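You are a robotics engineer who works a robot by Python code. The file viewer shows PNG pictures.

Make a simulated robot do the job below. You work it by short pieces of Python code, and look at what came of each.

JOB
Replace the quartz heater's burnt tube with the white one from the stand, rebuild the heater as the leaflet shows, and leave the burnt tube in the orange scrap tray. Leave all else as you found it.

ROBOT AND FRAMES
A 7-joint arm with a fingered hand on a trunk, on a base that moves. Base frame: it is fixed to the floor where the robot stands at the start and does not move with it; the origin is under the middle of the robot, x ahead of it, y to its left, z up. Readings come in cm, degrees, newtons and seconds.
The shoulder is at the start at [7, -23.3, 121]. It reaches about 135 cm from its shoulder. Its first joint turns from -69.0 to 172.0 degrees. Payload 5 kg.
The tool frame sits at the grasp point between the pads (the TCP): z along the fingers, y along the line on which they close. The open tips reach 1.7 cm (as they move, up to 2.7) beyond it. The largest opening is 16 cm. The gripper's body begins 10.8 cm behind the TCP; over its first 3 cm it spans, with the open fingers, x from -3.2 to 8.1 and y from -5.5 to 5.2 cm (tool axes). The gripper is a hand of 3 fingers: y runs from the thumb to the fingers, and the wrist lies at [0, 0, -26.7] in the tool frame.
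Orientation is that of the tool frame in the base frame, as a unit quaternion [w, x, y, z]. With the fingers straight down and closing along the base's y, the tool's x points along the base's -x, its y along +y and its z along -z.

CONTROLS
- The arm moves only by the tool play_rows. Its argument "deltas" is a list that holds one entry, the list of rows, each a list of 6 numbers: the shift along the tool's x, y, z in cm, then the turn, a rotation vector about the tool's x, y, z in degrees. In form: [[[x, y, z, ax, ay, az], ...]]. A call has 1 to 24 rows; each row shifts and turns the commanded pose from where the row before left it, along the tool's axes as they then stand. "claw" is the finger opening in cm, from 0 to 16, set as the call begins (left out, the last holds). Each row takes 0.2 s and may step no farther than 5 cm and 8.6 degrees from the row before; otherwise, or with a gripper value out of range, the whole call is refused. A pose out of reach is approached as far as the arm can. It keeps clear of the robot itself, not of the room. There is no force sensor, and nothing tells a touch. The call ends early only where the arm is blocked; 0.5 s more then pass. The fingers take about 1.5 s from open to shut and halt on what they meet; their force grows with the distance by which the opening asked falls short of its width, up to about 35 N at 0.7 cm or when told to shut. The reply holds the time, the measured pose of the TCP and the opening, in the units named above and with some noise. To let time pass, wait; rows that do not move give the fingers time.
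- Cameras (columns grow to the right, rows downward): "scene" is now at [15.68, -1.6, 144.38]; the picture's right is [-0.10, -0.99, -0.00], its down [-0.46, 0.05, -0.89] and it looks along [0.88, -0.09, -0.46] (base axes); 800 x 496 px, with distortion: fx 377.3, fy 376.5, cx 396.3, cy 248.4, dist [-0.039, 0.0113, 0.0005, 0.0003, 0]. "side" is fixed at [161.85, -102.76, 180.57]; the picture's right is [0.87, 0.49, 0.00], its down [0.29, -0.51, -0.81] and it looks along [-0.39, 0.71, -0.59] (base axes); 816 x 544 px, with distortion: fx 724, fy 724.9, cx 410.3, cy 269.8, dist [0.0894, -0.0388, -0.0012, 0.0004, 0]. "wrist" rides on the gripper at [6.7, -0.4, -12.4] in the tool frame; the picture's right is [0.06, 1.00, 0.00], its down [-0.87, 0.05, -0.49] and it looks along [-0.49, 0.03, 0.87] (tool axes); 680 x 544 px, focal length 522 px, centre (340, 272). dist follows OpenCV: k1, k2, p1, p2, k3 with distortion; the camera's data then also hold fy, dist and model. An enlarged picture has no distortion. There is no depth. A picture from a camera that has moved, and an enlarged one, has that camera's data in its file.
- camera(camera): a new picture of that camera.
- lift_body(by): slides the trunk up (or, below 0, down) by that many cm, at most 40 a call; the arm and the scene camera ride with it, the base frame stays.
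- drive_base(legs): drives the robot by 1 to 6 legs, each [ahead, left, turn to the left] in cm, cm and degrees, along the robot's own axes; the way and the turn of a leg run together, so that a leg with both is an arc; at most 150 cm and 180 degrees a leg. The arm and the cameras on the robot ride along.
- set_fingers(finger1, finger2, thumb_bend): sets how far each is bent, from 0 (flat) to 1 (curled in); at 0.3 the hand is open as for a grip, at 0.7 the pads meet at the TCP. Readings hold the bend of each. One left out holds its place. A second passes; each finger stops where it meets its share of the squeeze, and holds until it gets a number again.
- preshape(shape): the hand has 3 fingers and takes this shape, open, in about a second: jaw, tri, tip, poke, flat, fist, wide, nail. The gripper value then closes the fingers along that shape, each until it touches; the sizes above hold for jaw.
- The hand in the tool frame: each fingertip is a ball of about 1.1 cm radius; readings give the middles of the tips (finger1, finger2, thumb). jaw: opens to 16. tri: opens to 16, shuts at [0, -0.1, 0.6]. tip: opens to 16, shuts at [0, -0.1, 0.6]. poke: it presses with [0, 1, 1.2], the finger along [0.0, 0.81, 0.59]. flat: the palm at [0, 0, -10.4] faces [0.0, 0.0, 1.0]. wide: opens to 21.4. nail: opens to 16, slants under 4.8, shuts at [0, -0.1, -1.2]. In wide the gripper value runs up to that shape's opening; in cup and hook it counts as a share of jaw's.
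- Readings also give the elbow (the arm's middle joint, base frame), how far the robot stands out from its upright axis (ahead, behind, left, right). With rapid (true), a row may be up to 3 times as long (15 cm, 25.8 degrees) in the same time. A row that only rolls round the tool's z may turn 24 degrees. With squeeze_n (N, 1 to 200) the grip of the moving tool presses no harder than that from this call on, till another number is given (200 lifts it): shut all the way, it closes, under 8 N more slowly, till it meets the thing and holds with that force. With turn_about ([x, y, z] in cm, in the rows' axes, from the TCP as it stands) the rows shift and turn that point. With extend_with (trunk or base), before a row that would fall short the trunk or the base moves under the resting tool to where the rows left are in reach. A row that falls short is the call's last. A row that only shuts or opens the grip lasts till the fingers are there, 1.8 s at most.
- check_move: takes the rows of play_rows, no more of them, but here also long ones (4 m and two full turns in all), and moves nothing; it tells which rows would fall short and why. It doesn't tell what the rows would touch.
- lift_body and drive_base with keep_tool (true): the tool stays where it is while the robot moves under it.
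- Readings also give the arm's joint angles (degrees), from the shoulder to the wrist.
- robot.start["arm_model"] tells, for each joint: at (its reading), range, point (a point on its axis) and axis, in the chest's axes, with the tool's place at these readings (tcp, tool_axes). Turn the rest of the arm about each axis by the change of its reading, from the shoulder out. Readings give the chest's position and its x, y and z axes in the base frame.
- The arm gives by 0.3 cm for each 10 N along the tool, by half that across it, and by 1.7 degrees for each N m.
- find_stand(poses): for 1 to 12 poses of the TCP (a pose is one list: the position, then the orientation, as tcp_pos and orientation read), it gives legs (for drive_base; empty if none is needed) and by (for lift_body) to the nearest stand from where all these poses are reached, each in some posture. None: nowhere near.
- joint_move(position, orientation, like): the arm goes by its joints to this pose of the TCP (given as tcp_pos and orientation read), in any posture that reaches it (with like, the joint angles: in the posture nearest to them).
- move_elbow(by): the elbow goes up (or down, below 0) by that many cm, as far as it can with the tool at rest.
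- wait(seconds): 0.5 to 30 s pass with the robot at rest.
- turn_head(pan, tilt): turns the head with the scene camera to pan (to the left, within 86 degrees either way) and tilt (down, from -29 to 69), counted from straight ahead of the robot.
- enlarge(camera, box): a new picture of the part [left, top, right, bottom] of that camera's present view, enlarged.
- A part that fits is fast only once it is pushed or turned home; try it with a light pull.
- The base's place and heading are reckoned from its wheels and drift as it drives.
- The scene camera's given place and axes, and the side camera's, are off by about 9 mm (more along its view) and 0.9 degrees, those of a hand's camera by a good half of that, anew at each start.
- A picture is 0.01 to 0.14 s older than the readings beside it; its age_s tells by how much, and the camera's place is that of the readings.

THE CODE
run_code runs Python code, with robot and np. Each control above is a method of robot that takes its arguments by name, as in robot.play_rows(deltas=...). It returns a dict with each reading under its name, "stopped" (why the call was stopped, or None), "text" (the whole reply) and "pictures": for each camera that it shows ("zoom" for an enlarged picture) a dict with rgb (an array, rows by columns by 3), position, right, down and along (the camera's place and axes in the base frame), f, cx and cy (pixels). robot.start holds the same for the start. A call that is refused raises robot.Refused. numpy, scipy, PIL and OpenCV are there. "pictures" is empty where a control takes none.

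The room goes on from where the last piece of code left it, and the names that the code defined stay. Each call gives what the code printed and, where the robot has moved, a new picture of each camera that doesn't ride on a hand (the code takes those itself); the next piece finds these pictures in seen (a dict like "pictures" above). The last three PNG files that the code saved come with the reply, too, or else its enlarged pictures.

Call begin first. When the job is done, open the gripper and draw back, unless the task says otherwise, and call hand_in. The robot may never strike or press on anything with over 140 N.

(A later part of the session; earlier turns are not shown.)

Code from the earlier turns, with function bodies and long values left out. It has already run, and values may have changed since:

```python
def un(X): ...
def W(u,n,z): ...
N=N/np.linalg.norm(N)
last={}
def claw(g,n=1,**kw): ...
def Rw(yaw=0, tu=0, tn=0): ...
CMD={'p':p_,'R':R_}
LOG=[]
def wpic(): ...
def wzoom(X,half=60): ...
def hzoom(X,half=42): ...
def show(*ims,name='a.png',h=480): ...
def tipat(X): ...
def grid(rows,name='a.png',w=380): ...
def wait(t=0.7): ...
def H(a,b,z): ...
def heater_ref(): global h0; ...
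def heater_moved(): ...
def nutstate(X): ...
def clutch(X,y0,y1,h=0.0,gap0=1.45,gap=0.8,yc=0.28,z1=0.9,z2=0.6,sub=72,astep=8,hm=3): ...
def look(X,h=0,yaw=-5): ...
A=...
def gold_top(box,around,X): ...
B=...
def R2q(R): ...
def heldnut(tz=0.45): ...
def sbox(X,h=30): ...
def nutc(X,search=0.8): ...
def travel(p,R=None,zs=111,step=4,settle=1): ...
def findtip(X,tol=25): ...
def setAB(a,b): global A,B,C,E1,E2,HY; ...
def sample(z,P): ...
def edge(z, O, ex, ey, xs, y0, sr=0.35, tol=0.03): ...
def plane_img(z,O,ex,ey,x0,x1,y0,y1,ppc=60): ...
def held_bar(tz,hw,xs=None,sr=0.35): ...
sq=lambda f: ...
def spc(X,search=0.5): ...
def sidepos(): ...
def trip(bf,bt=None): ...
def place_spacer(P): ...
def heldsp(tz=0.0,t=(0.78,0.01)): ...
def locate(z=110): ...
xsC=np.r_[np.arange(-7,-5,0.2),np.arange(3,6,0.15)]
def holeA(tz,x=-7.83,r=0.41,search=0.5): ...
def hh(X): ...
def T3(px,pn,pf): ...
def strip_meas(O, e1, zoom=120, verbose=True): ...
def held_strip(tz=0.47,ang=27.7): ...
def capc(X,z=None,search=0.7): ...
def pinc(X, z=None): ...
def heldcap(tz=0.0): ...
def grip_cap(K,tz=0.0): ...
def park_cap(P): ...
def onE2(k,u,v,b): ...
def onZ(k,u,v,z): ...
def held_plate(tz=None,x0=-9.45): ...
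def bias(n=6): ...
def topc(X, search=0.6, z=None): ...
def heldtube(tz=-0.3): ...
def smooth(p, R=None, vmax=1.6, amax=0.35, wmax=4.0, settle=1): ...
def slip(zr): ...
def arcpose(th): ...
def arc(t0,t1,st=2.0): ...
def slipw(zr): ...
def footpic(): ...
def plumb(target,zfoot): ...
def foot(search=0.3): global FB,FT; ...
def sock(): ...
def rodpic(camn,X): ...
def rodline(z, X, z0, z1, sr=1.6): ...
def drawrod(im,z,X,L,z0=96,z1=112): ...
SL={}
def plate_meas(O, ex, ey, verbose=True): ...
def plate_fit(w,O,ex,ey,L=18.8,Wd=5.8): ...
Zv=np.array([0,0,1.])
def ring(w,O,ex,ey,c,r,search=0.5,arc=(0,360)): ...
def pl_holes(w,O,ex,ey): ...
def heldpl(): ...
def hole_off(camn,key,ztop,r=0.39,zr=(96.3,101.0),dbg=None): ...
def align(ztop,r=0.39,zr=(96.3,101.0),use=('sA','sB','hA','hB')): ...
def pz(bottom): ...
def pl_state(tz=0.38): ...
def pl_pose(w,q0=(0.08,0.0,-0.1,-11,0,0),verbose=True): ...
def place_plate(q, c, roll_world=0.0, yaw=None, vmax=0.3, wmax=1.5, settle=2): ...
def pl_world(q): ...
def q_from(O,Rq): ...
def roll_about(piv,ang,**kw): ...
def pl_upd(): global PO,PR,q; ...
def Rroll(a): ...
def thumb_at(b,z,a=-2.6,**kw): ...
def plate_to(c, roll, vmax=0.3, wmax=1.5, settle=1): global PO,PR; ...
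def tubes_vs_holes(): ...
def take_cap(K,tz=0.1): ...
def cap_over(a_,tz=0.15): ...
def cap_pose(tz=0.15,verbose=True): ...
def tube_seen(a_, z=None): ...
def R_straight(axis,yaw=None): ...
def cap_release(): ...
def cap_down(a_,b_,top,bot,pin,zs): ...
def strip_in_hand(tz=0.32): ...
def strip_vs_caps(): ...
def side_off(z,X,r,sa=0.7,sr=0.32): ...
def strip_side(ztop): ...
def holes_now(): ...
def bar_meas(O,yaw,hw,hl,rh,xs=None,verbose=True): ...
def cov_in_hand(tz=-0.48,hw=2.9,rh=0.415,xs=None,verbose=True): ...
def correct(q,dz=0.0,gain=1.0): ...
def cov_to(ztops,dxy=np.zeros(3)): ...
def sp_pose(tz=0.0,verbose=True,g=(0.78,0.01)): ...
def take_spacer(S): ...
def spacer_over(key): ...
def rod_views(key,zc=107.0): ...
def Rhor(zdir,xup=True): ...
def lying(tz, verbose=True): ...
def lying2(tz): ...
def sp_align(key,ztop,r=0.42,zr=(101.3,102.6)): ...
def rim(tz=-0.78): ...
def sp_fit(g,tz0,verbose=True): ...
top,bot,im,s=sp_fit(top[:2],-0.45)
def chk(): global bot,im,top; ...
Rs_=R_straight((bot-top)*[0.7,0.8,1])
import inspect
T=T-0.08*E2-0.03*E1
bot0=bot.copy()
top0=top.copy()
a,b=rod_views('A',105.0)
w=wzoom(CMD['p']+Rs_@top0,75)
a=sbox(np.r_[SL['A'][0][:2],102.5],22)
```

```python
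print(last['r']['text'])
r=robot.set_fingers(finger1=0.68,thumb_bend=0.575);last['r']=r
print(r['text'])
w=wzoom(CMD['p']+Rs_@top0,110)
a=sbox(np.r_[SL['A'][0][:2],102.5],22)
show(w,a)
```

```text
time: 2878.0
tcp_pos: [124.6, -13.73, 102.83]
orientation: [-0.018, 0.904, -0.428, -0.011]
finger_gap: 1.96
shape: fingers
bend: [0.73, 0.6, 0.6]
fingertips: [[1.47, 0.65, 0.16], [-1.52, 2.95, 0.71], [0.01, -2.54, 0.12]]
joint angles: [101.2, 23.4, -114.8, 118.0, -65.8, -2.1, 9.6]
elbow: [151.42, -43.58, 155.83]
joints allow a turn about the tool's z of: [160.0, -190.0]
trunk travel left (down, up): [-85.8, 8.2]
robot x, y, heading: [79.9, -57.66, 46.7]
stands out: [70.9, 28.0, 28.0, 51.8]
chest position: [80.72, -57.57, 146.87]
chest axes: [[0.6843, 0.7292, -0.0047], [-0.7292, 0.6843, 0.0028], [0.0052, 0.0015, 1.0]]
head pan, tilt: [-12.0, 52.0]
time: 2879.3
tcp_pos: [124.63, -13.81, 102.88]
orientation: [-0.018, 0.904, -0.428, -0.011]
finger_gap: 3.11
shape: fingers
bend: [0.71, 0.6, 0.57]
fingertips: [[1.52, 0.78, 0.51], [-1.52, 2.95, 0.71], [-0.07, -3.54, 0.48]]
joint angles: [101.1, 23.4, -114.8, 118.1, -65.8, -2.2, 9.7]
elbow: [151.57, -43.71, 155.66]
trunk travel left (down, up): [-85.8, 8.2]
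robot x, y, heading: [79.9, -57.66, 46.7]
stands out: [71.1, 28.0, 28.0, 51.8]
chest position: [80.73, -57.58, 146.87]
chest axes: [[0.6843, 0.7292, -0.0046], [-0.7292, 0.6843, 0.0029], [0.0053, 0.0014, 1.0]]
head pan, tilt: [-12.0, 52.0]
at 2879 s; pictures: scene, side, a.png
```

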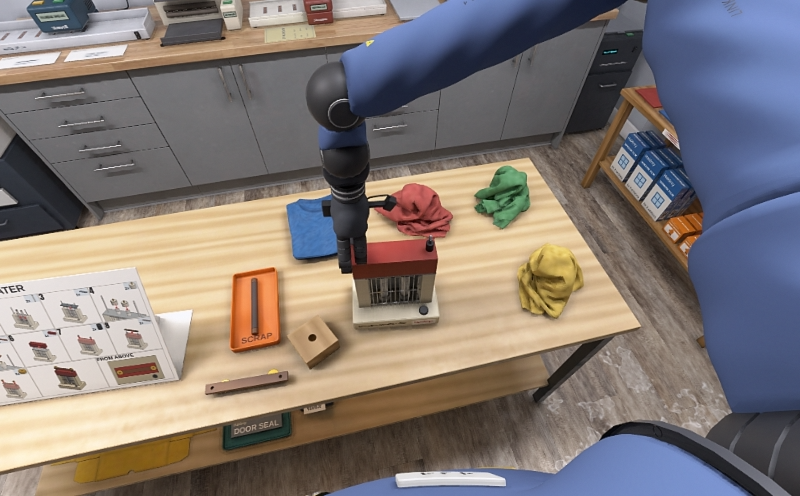

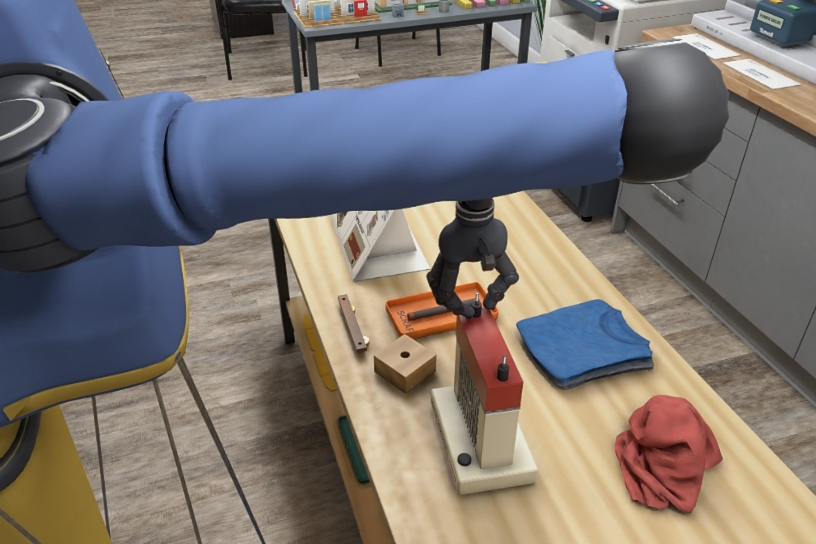

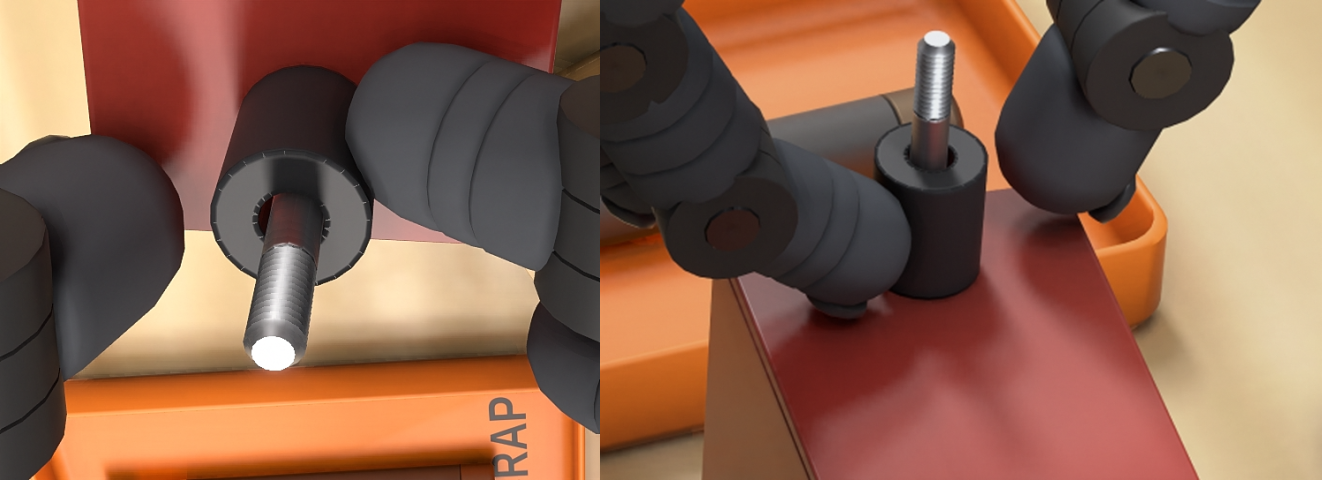

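```python
smooth(CMD['p']+0.3*Rs_[:,1]+0.1*Zv)
smooth(CMD['p']+0.8*Zv)
r=robot.set_fingers(finger1=0.62,thumb_bend=0.56);last['r']=r
smooth(CMD['p']+6*Zv)
claw(8,3)
a=sbox(H(0,0,102.5),70)
b=hzoom(H(0,0,101),70)
show(a,b)
```

```text
at 2886 s; pictures: scene, side, a.png
```

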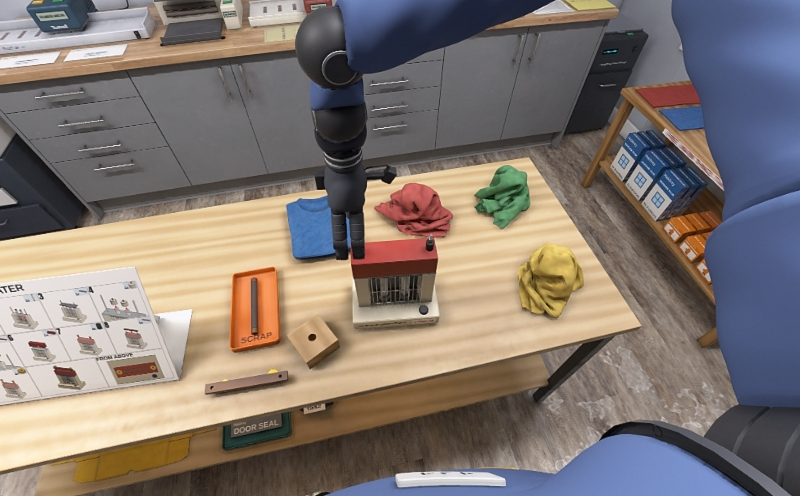

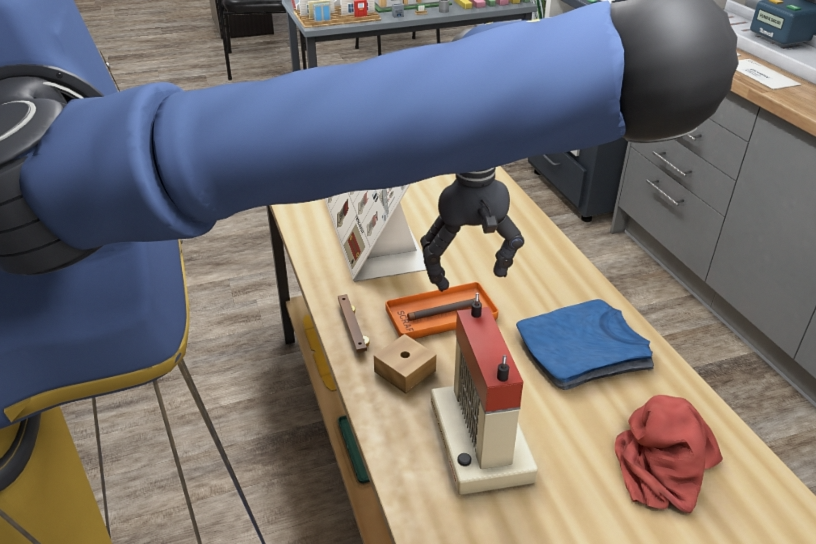

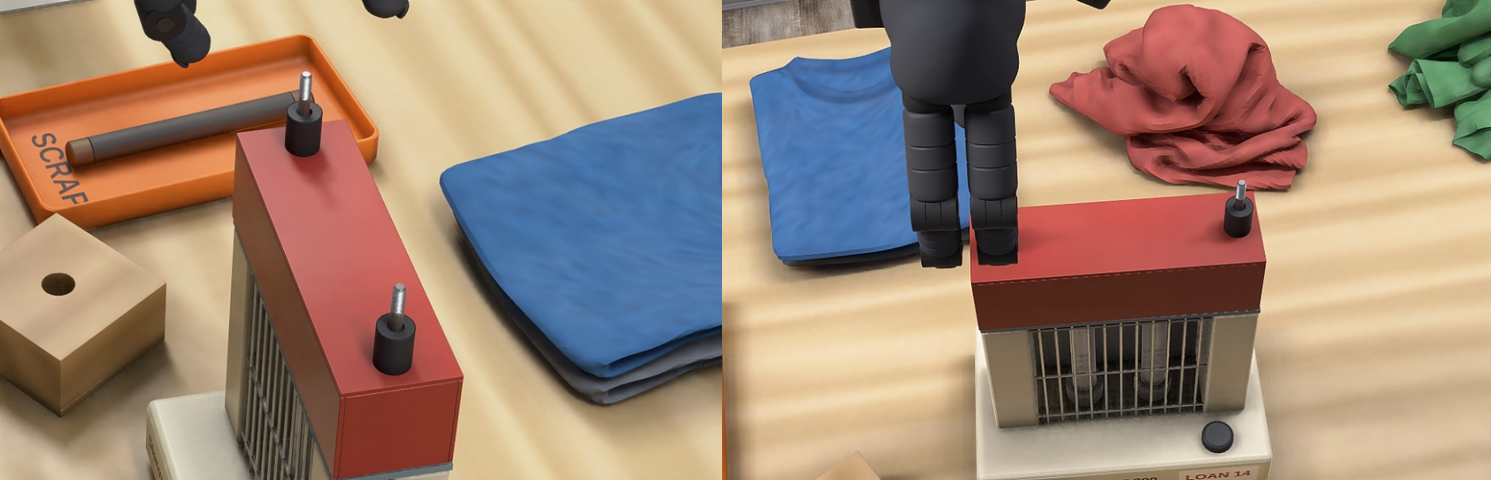

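```python
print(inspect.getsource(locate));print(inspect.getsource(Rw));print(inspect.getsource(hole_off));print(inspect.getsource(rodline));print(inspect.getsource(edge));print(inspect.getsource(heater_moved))
print(xsC,HY)
smooth(H(4.3,0,110),Rw(HY),vmax=2.5,amax=0.8)
wait(0.5)
print(A,B)
locate()
print(A,B,un(A),un(B),HY)
show(wpic())
```

```text
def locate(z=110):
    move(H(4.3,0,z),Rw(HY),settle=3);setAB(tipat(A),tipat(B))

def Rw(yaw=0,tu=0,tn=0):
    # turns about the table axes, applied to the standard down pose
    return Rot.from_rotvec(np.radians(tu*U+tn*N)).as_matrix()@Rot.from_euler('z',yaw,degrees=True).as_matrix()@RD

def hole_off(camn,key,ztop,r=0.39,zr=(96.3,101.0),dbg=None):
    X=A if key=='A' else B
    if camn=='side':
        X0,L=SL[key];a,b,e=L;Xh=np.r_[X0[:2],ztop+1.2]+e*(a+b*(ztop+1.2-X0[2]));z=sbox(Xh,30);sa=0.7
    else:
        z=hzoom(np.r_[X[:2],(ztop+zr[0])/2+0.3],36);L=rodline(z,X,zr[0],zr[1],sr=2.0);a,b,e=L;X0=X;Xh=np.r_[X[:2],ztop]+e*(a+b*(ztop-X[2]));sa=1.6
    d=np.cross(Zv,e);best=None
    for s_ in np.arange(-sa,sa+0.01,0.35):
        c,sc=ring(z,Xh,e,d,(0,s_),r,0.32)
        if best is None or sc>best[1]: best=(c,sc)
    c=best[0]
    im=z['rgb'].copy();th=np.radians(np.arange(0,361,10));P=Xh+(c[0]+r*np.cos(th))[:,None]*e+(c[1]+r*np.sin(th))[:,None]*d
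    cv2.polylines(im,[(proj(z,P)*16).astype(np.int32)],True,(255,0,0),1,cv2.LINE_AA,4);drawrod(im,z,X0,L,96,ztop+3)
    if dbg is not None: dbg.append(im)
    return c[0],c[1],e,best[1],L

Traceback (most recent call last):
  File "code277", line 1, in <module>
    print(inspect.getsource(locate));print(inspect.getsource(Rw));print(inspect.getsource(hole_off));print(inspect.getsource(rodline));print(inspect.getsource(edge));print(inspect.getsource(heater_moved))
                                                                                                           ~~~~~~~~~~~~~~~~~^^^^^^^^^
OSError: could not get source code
at 2886 s; pictures: none, as the robot has not moved
```

```python
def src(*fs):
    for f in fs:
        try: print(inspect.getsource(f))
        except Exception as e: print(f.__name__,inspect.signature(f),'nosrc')
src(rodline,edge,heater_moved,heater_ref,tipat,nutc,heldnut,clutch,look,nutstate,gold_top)
print(xsC,HY)
smooth(H(4.3,0,110),Rw(HY),vmax=2.5,amax=0.8)
print(A,B)
locate()
print(A,B,un(A),un(B),HY)
show(wpic())
```

```text
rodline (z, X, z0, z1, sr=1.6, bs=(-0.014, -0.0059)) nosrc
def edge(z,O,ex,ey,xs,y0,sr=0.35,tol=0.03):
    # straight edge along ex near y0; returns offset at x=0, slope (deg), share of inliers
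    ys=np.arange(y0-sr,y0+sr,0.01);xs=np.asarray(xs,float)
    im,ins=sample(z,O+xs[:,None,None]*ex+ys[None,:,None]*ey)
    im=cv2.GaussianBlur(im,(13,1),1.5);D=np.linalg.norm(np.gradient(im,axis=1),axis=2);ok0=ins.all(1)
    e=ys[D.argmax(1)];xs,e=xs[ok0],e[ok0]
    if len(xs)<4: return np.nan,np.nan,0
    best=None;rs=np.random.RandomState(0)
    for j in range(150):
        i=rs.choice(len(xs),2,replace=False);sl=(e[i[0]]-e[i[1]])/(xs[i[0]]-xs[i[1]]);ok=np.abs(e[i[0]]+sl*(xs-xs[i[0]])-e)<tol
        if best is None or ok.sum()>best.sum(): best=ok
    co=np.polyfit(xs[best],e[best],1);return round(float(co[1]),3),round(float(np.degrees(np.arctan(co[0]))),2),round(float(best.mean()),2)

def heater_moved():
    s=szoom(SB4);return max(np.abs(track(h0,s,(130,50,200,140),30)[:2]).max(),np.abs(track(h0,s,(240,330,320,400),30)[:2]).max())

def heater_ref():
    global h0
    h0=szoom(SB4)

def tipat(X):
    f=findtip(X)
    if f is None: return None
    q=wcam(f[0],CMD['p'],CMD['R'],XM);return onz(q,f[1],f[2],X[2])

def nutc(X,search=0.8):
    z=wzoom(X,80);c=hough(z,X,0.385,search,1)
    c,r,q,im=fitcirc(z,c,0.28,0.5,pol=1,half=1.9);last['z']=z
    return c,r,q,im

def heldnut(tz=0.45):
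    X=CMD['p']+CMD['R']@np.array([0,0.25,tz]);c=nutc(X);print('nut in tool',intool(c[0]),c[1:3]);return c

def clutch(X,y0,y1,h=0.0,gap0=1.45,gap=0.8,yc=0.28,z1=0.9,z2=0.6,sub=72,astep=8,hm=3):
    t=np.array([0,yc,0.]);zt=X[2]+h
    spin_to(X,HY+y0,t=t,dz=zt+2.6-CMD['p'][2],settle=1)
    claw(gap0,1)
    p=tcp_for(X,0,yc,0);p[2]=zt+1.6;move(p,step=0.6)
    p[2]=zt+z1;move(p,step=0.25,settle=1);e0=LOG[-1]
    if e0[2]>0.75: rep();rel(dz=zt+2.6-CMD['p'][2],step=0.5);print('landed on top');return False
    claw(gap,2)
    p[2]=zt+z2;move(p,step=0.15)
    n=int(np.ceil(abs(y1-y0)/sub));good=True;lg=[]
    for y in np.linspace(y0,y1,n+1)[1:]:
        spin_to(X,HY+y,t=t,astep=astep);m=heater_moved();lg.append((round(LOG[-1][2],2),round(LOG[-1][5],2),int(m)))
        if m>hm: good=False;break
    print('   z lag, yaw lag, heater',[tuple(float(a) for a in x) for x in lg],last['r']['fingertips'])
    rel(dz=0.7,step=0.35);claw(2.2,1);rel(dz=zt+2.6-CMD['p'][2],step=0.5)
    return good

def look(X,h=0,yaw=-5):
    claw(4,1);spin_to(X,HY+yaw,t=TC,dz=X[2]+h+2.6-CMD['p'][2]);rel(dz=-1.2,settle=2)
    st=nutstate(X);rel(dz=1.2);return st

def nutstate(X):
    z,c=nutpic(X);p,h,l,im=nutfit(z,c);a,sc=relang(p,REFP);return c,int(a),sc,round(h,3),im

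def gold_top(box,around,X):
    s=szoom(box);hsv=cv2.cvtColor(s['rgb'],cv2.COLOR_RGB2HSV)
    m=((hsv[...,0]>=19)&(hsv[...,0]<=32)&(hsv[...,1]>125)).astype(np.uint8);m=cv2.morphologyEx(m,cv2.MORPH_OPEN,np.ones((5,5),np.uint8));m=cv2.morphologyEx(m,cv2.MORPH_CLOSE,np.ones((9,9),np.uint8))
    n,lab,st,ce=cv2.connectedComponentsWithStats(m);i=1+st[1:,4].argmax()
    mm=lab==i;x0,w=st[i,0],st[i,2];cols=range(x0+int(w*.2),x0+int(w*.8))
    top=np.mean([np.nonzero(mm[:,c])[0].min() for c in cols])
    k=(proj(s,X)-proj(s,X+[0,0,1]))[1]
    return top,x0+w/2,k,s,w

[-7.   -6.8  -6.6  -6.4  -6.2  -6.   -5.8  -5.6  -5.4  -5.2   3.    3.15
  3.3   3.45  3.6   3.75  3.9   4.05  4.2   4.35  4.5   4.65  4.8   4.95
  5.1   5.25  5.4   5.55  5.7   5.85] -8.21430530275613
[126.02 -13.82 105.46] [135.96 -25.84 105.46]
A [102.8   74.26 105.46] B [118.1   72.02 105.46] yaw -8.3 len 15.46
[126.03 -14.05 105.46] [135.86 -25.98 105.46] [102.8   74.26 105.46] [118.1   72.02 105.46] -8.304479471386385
at 2889 s; pictures: scene, side, a.png
```

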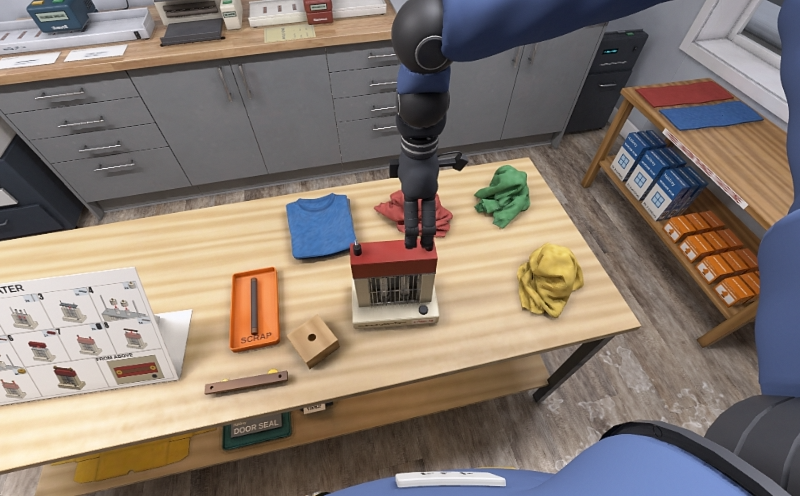

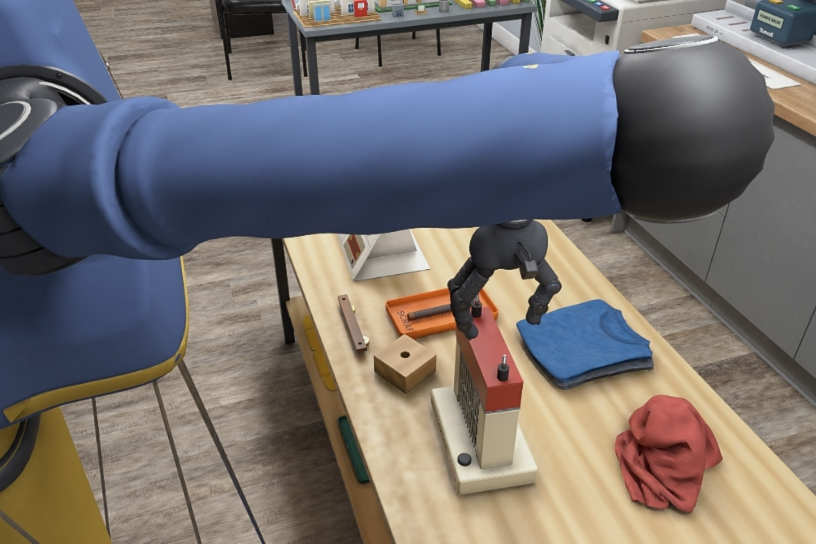

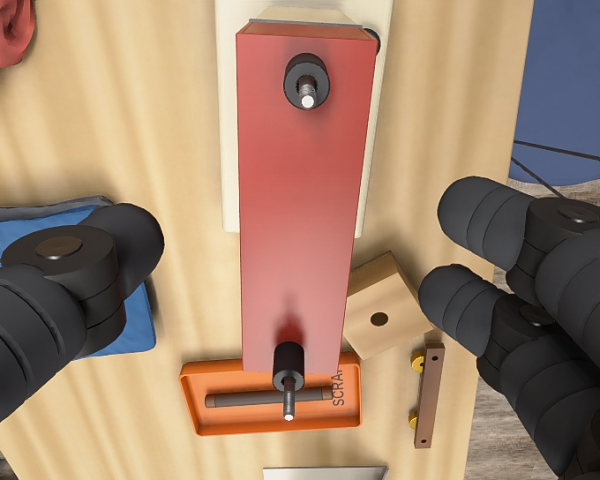

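```python
claw(5,1)
travel(W(73.0,59.3,88),Rw(-1.5),zs=111,settle=3)
O=W(72.0,59.3,79.27)
w=wpic()
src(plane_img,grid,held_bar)
Oh,yh,w=bar_meas(O,-1.5,1.1,9.3,0.425,xs=np.r_[np.arange(-9,-8.3,0.2),np.arange(-3,4,0.3)])
print(un(Oh),yh)
show(w,sbox(O,60))
```

```text
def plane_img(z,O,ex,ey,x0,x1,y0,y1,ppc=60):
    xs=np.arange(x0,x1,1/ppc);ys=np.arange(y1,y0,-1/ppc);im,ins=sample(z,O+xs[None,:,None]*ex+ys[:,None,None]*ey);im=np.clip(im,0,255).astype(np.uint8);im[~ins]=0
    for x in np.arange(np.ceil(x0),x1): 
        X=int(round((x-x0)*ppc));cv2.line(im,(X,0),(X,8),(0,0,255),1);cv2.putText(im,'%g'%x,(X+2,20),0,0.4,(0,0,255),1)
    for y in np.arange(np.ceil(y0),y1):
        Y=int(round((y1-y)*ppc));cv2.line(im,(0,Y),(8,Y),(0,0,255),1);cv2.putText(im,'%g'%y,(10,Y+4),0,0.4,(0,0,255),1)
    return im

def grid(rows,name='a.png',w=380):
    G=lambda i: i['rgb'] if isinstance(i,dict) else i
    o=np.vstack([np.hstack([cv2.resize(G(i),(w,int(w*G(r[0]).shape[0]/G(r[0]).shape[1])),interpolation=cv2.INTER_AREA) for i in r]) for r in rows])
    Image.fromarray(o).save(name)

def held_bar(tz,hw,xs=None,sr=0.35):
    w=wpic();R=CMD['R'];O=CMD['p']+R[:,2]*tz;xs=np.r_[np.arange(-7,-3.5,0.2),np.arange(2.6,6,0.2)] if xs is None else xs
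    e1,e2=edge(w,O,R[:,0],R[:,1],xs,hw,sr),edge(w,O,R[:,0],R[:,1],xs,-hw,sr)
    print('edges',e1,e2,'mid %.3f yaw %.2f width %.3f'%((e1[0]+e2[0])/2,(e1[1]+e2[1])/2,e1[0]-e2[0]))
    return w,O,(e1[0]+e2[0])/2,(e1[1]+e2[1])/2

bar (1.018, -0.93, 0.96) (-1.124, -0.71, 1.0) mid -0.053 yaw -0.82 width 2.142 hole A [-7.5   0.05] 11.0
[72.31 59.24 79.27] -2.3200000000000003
at 2896 s; pictures: scene, side, a.png
```

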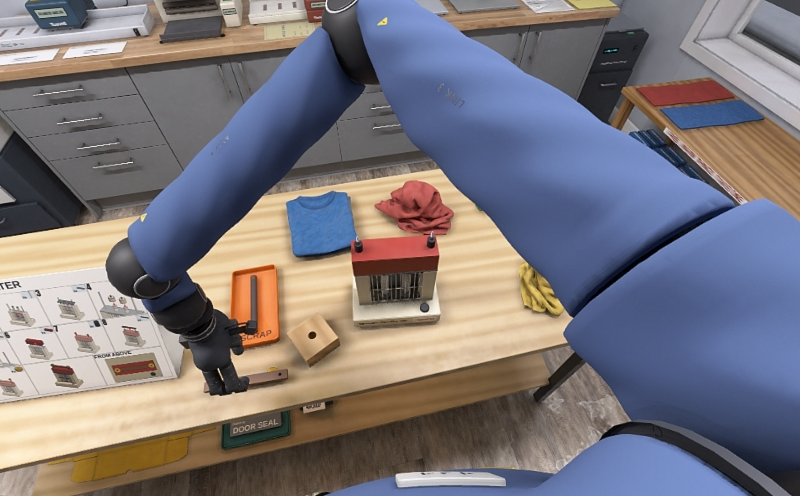

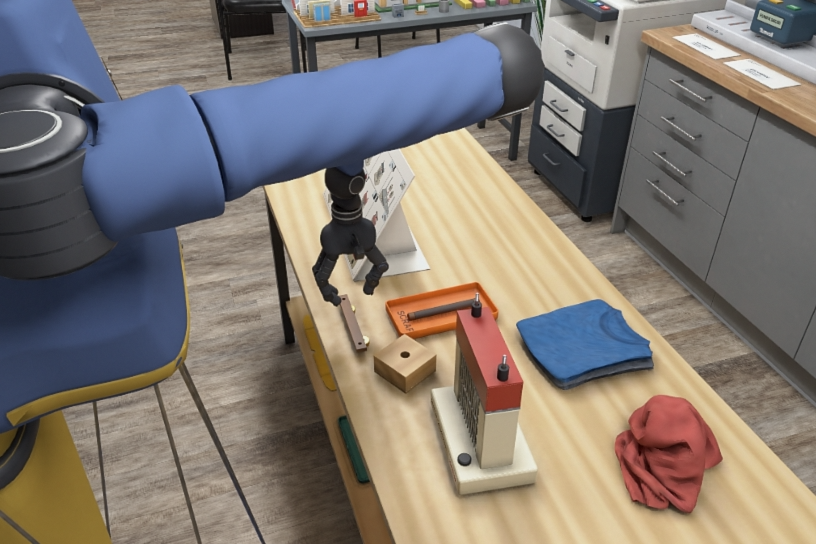

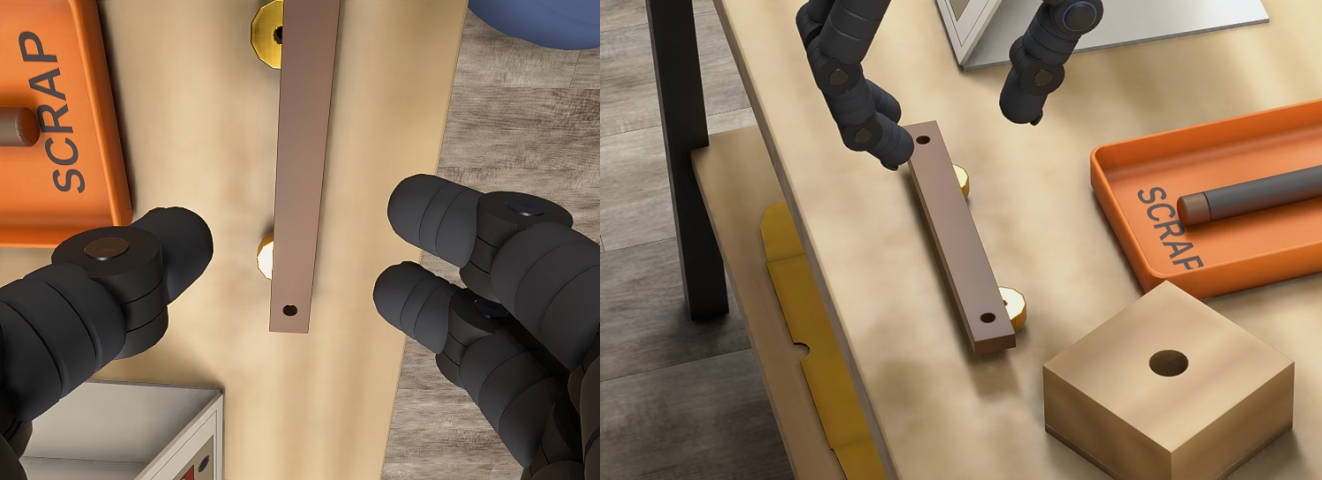

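```python
claw(3.4,2)
smooth(Oh+Zv*3.3,Rw(yh),settle=3)
xsH=np.r_[np.arange(-9,-4.5,0.2),np.arange(2.6,5,0.2)]
Oh,yh,w=bar_meas(Oh,yh,1.1,9.3,0.425,xs=xsH)
print(un(Oh),yh,un(LOG[-1][:3]),last['r']['fingertips'])
show(w,sbox(Oh,50))
```

```text
bar (1.234, -0.44, 1.0) (-0.912, -0.19, 0.86) mid 0.161 yaw -0.32 width 2.146 hole A [-7.84  0.18] 11.9
[72.29 59.4  79.27] -2.6350000000000002 [-0.25  0.01  0.12] [[1.56, 2.68, 0.76], [-1.54, 2.74, 0.56], [0.07, -2.9, 0.51]]
at 2901 s; pictures: scene, side, a.png
```

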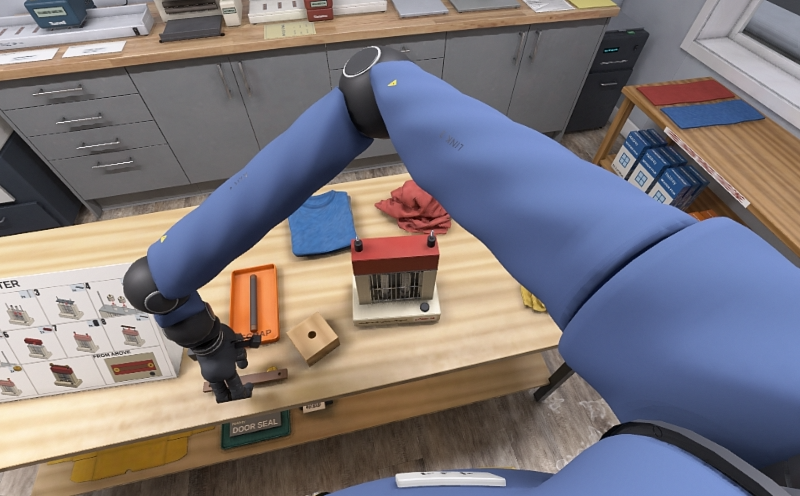

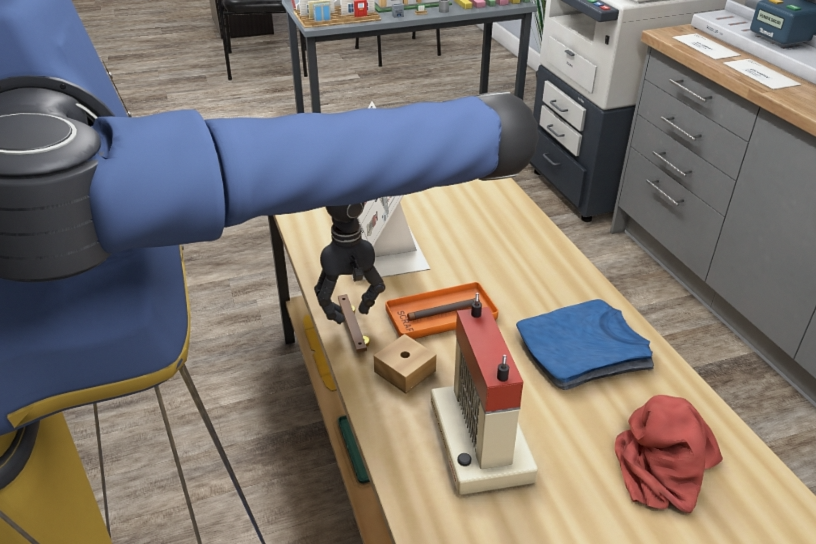

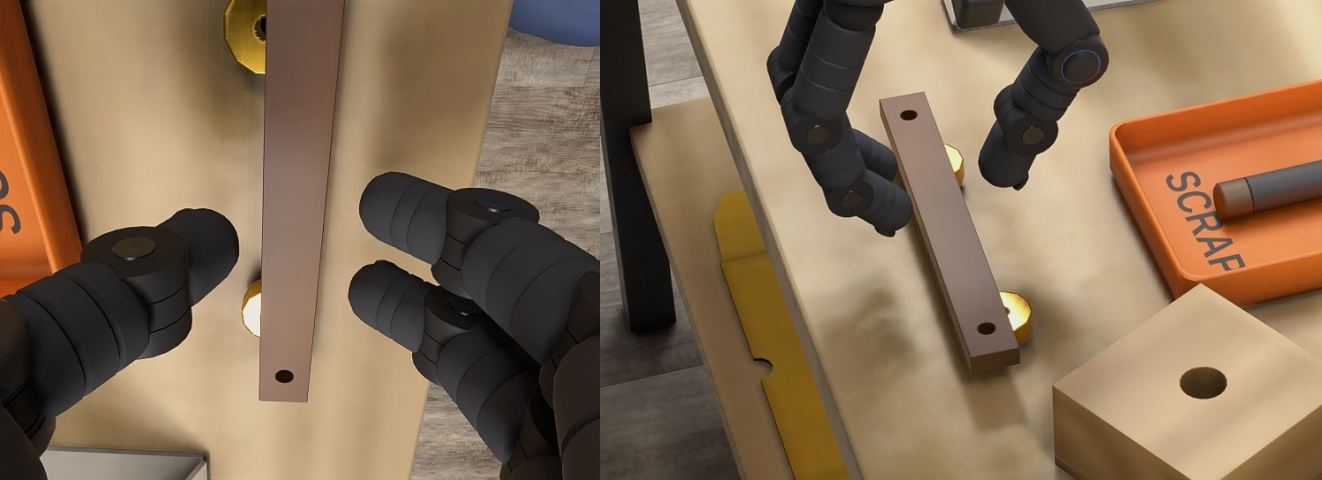

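```python
Rh=Rw(yh)
smooth(Oh+Zv*1.0+0.05*Rh[:,1],Rh,settle=2)
Oh,yh,w=bar_meas(Oh,yh,1.07,9.3,0.425,xs=xsH);Rh=Rw(yh)
smooth(Oh+Zv*0.1+0.05*Rh[:,1],Rh,settle=2)
print(un(LOG[-1][:3]))
w=cov_in_hand(0.12,1.07,0.425,xsH)
show(w,sbox(Oh,40))
```

```text
bar (1.06, 0.1, 1.0) (-1.116, 0.13, 0.97) mid -0.028 yaw 0.12 width 2.176 hole A [-7.84 -0.06] 11.8
[-0.02  0.15  0.12]
z 79.37 mid 0.012 yaw -0.11 width 2.170 top -0.05 pitch -0.23 hole [-7.84  0.04] 11.8 1.0 1.0 err [-0.02  0.15  0.12]
at 2904 s; pictures: scene, side, a.png
```

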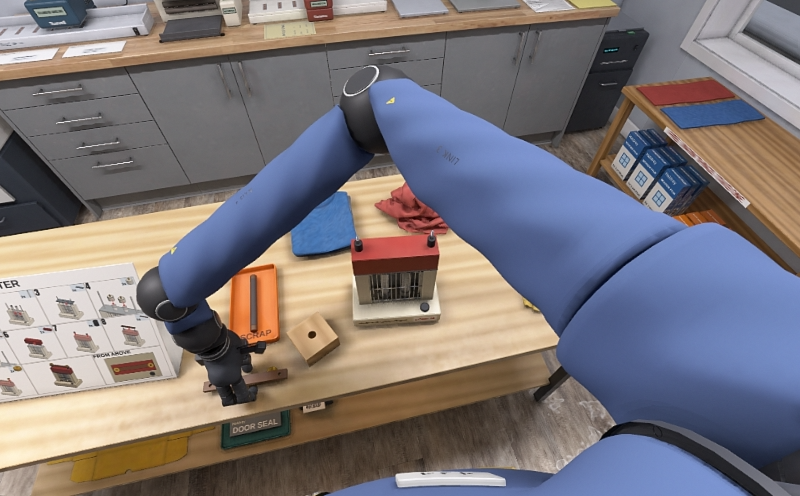

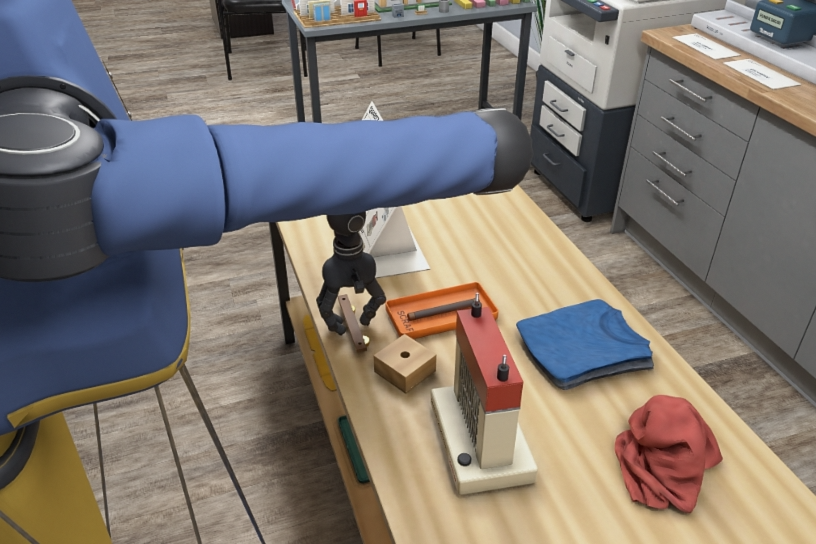

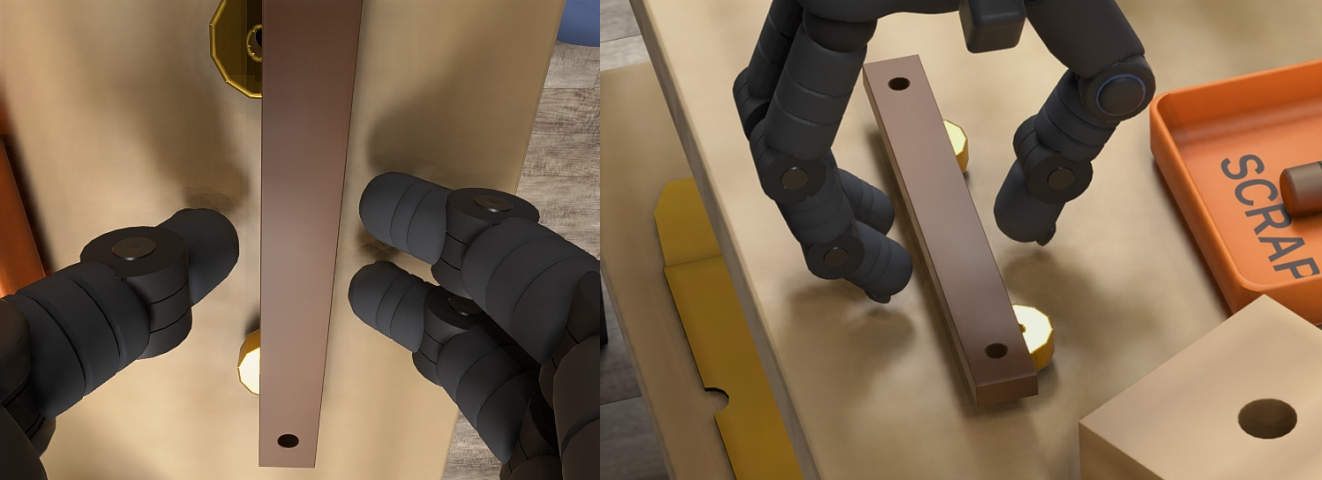

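```python
for g in (2.45,2.1,1.75):
    r=claw(g,2);print(g,r['finger_gap'],r['fingertips'])
    w=cov_in_hand(0.12,1.09,0.425,xsH)
smooth(CMD['p']+0.5*Zv);wait(1)
w=cov_in_hand(0.12,1.09,0.425,xsH)
show(w,sbox(Oh,40))
```

```text
2.45 2.5 [[1.48, 2.31, 0.7], [-1.55, 2.2, 0.66], [-0.01, -2.47, 0.37]]
z 79.37 mid -0.021 yaw -0.01 width 2.151 top 0.29 pitch -0.98 hole [-7.83 -0.  ] 11.6 0.91 1.0 err [-0.02  0.15  0.12]
2.1 2.21 [[1.5, 1.9, 0.51], [-1.62, 1.98, 0.61], [0.05, -2.13, 0.42]]
z 79.37 mid -0.011 yaw -1.03 width 2.156 top 0.26 pitch -0.92 hole [-7.86  0.16] 10.7 1.0 1.0 err [-0.02  0.15  0.11]
1.75 1.96 [[1.5, 1.9, 0.51], [-1.49, 1.92, 0.61], [0.01, -1.97, 0.43]]
z 79.37 mid -0.006 yaw -0.76 width 2.145 top 0.32 pitch -1.03 hole [-7.86  0.12] 11.0 1.0 0.97 err [-0.02  0.15  0.12]
z 79.87 mid -0.023 yaw -0.80 width 2.128 top 0.43 pitch -2.53 hole [-7.88  0.11] 11.9 0.97 0.97 err [-0.05  0.04  0.05]
at 2909 s; pictures: scene, side, a.png
```

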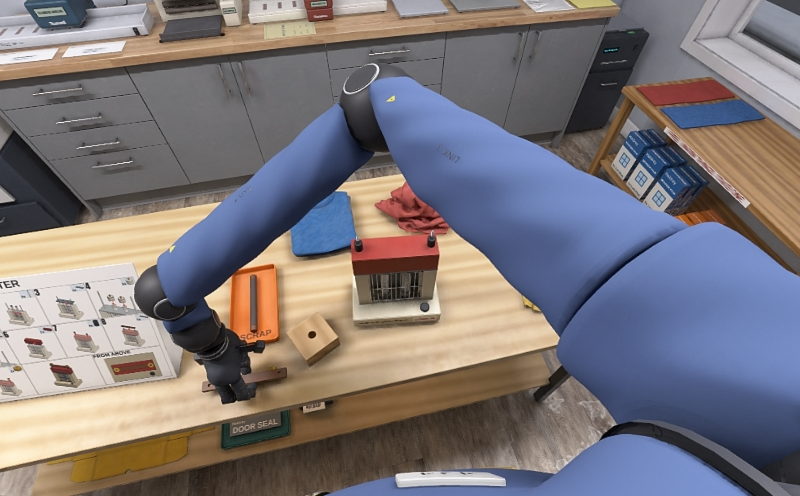

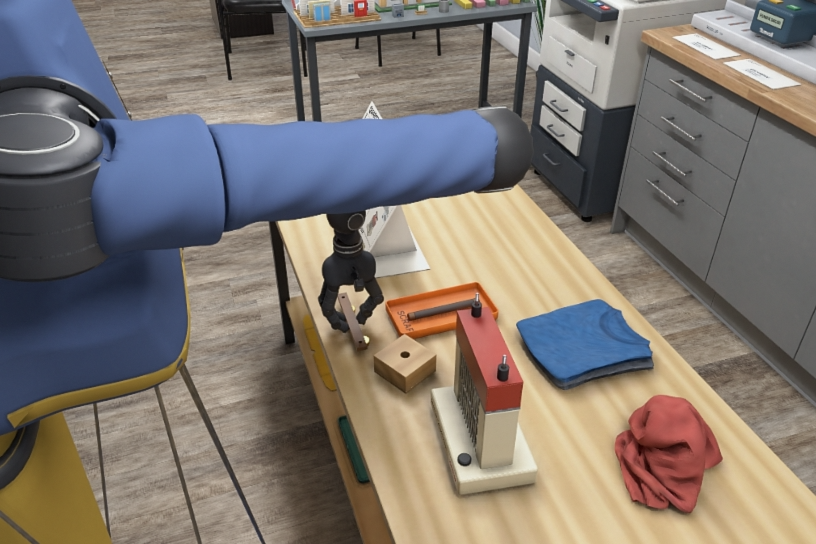

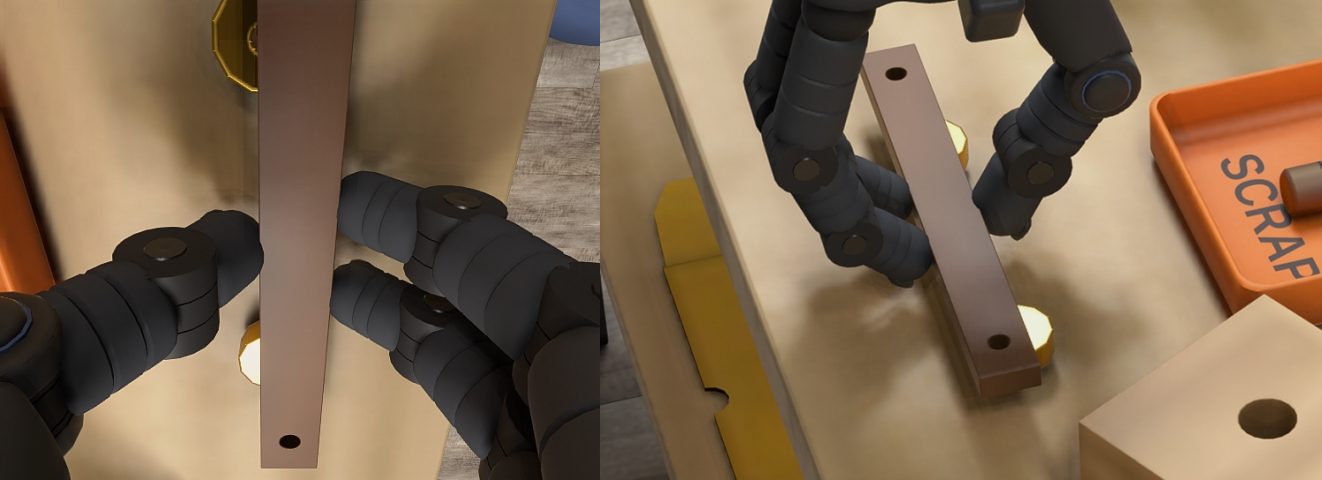

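```python
wait(2);w=cov_in_hand(0.2,1.09,0.425,xsH)
smooth(CMD['p']+1.0*Zv);wait(2);w=cov_in_hand(0.2,1.09,0.425,xsH)
wait(2);w=cov_in_hand(0.2,1.09,0.425,xsH)
print(last['r']['fingertips'])
show(w,sbox(Oh,40))
```

```text
z 79.87 mid -0.023 yaw -0.81 width 2.144 top 0.41 pitch -2.49 hole [-7.98  0.11] 12.1 0.94 0.97 err [-0.05  0.04  0.05]
z 80.87 mid -0.026 yaw -0.83 width 2.145 top 0.41 pitch -2.54 hole [-7.98  0.11] 12.5 1.0 1.0 err [ 0.06 -0.01  0.16]
z 80.87 mid -0.038 yaw -1.17 width 2.141 top 0.43 pitch -0.75 hole [-7.74  0.15] 10.1 1.0 1.0 err [ 0.06 -0.01  0.16]
[[1.5, 1.9, 0.51], [-1.53, 2.02, 0.55], [-0.01, -2.12, 0.53]]
at 2916 s; pictures: scene, side, a.png
```

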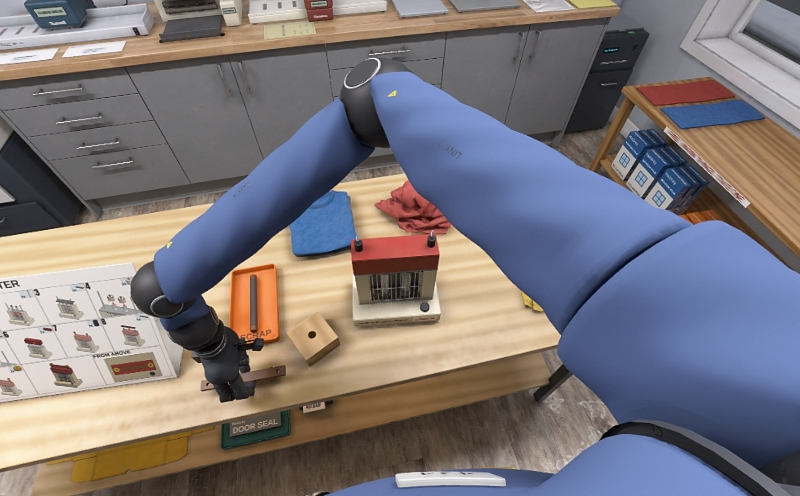

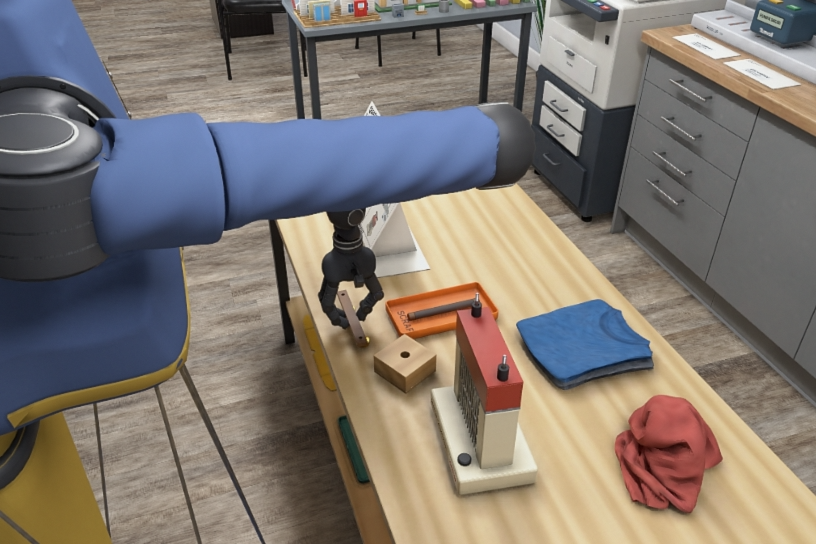

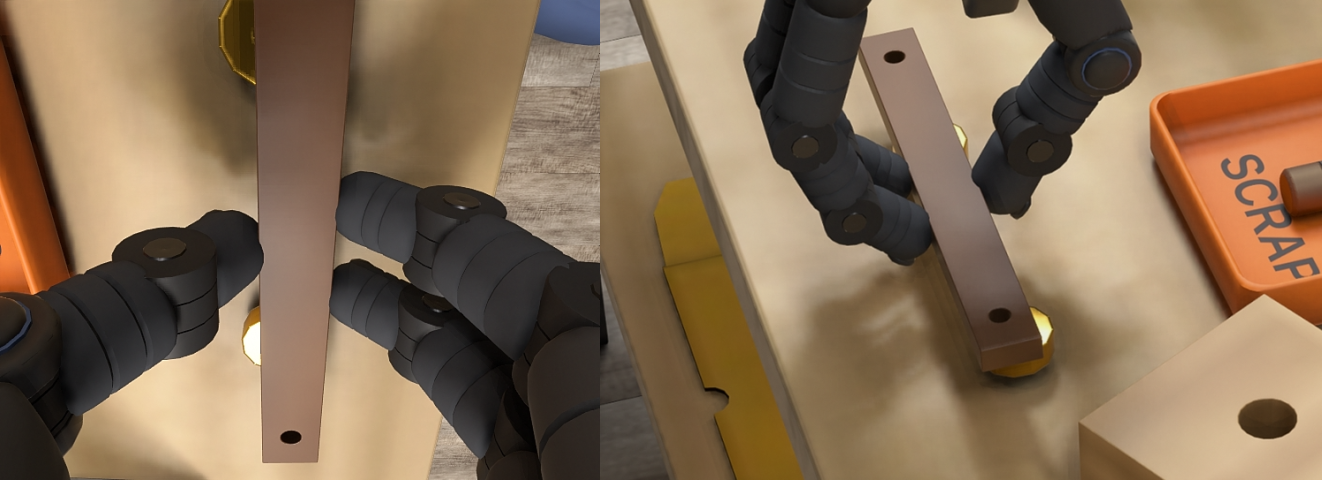

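```python
p=Oh+0.6*N
smooth(np.r_[p[:2],80.2],Rh);smooth(np.r_[p[:2],79.45],Rh,vmax=0.3)
w=cov_in_hand(0.2,1.09,0.425,xsH)
claw(2.7,2)
smooth(np.r_[p[:2],79.08],Rh,vmax=0.2,settle=2)
w=cov_in_hand(-0.1,1.09,0.425,xsH)
print(last['r']['fingertips'])
show(w,sbox(Oh,40))
```

```text
z 79.45 mid -0.041 yaw -1.24 width 2.155 top 0.35 pitch -1.04 hole [-7.88  0.15] 11.1 0.94 0.97 err [0.02 0.13 0.1 ]
z 79.08 mid -0.078 yaw -1.06 width 2.183 top -0.12 pitch -0.68 hole [-8.01  0.08] 12.2 0.83 1.0 err [-0.08  0.1  -0.03]
[[1.51, 2.36, 0.69], [-1.48, 2.45, 0.58], [-0.01, -2.54, 0.52]]
at 2921 s; pictures: scene, side, a.png
```

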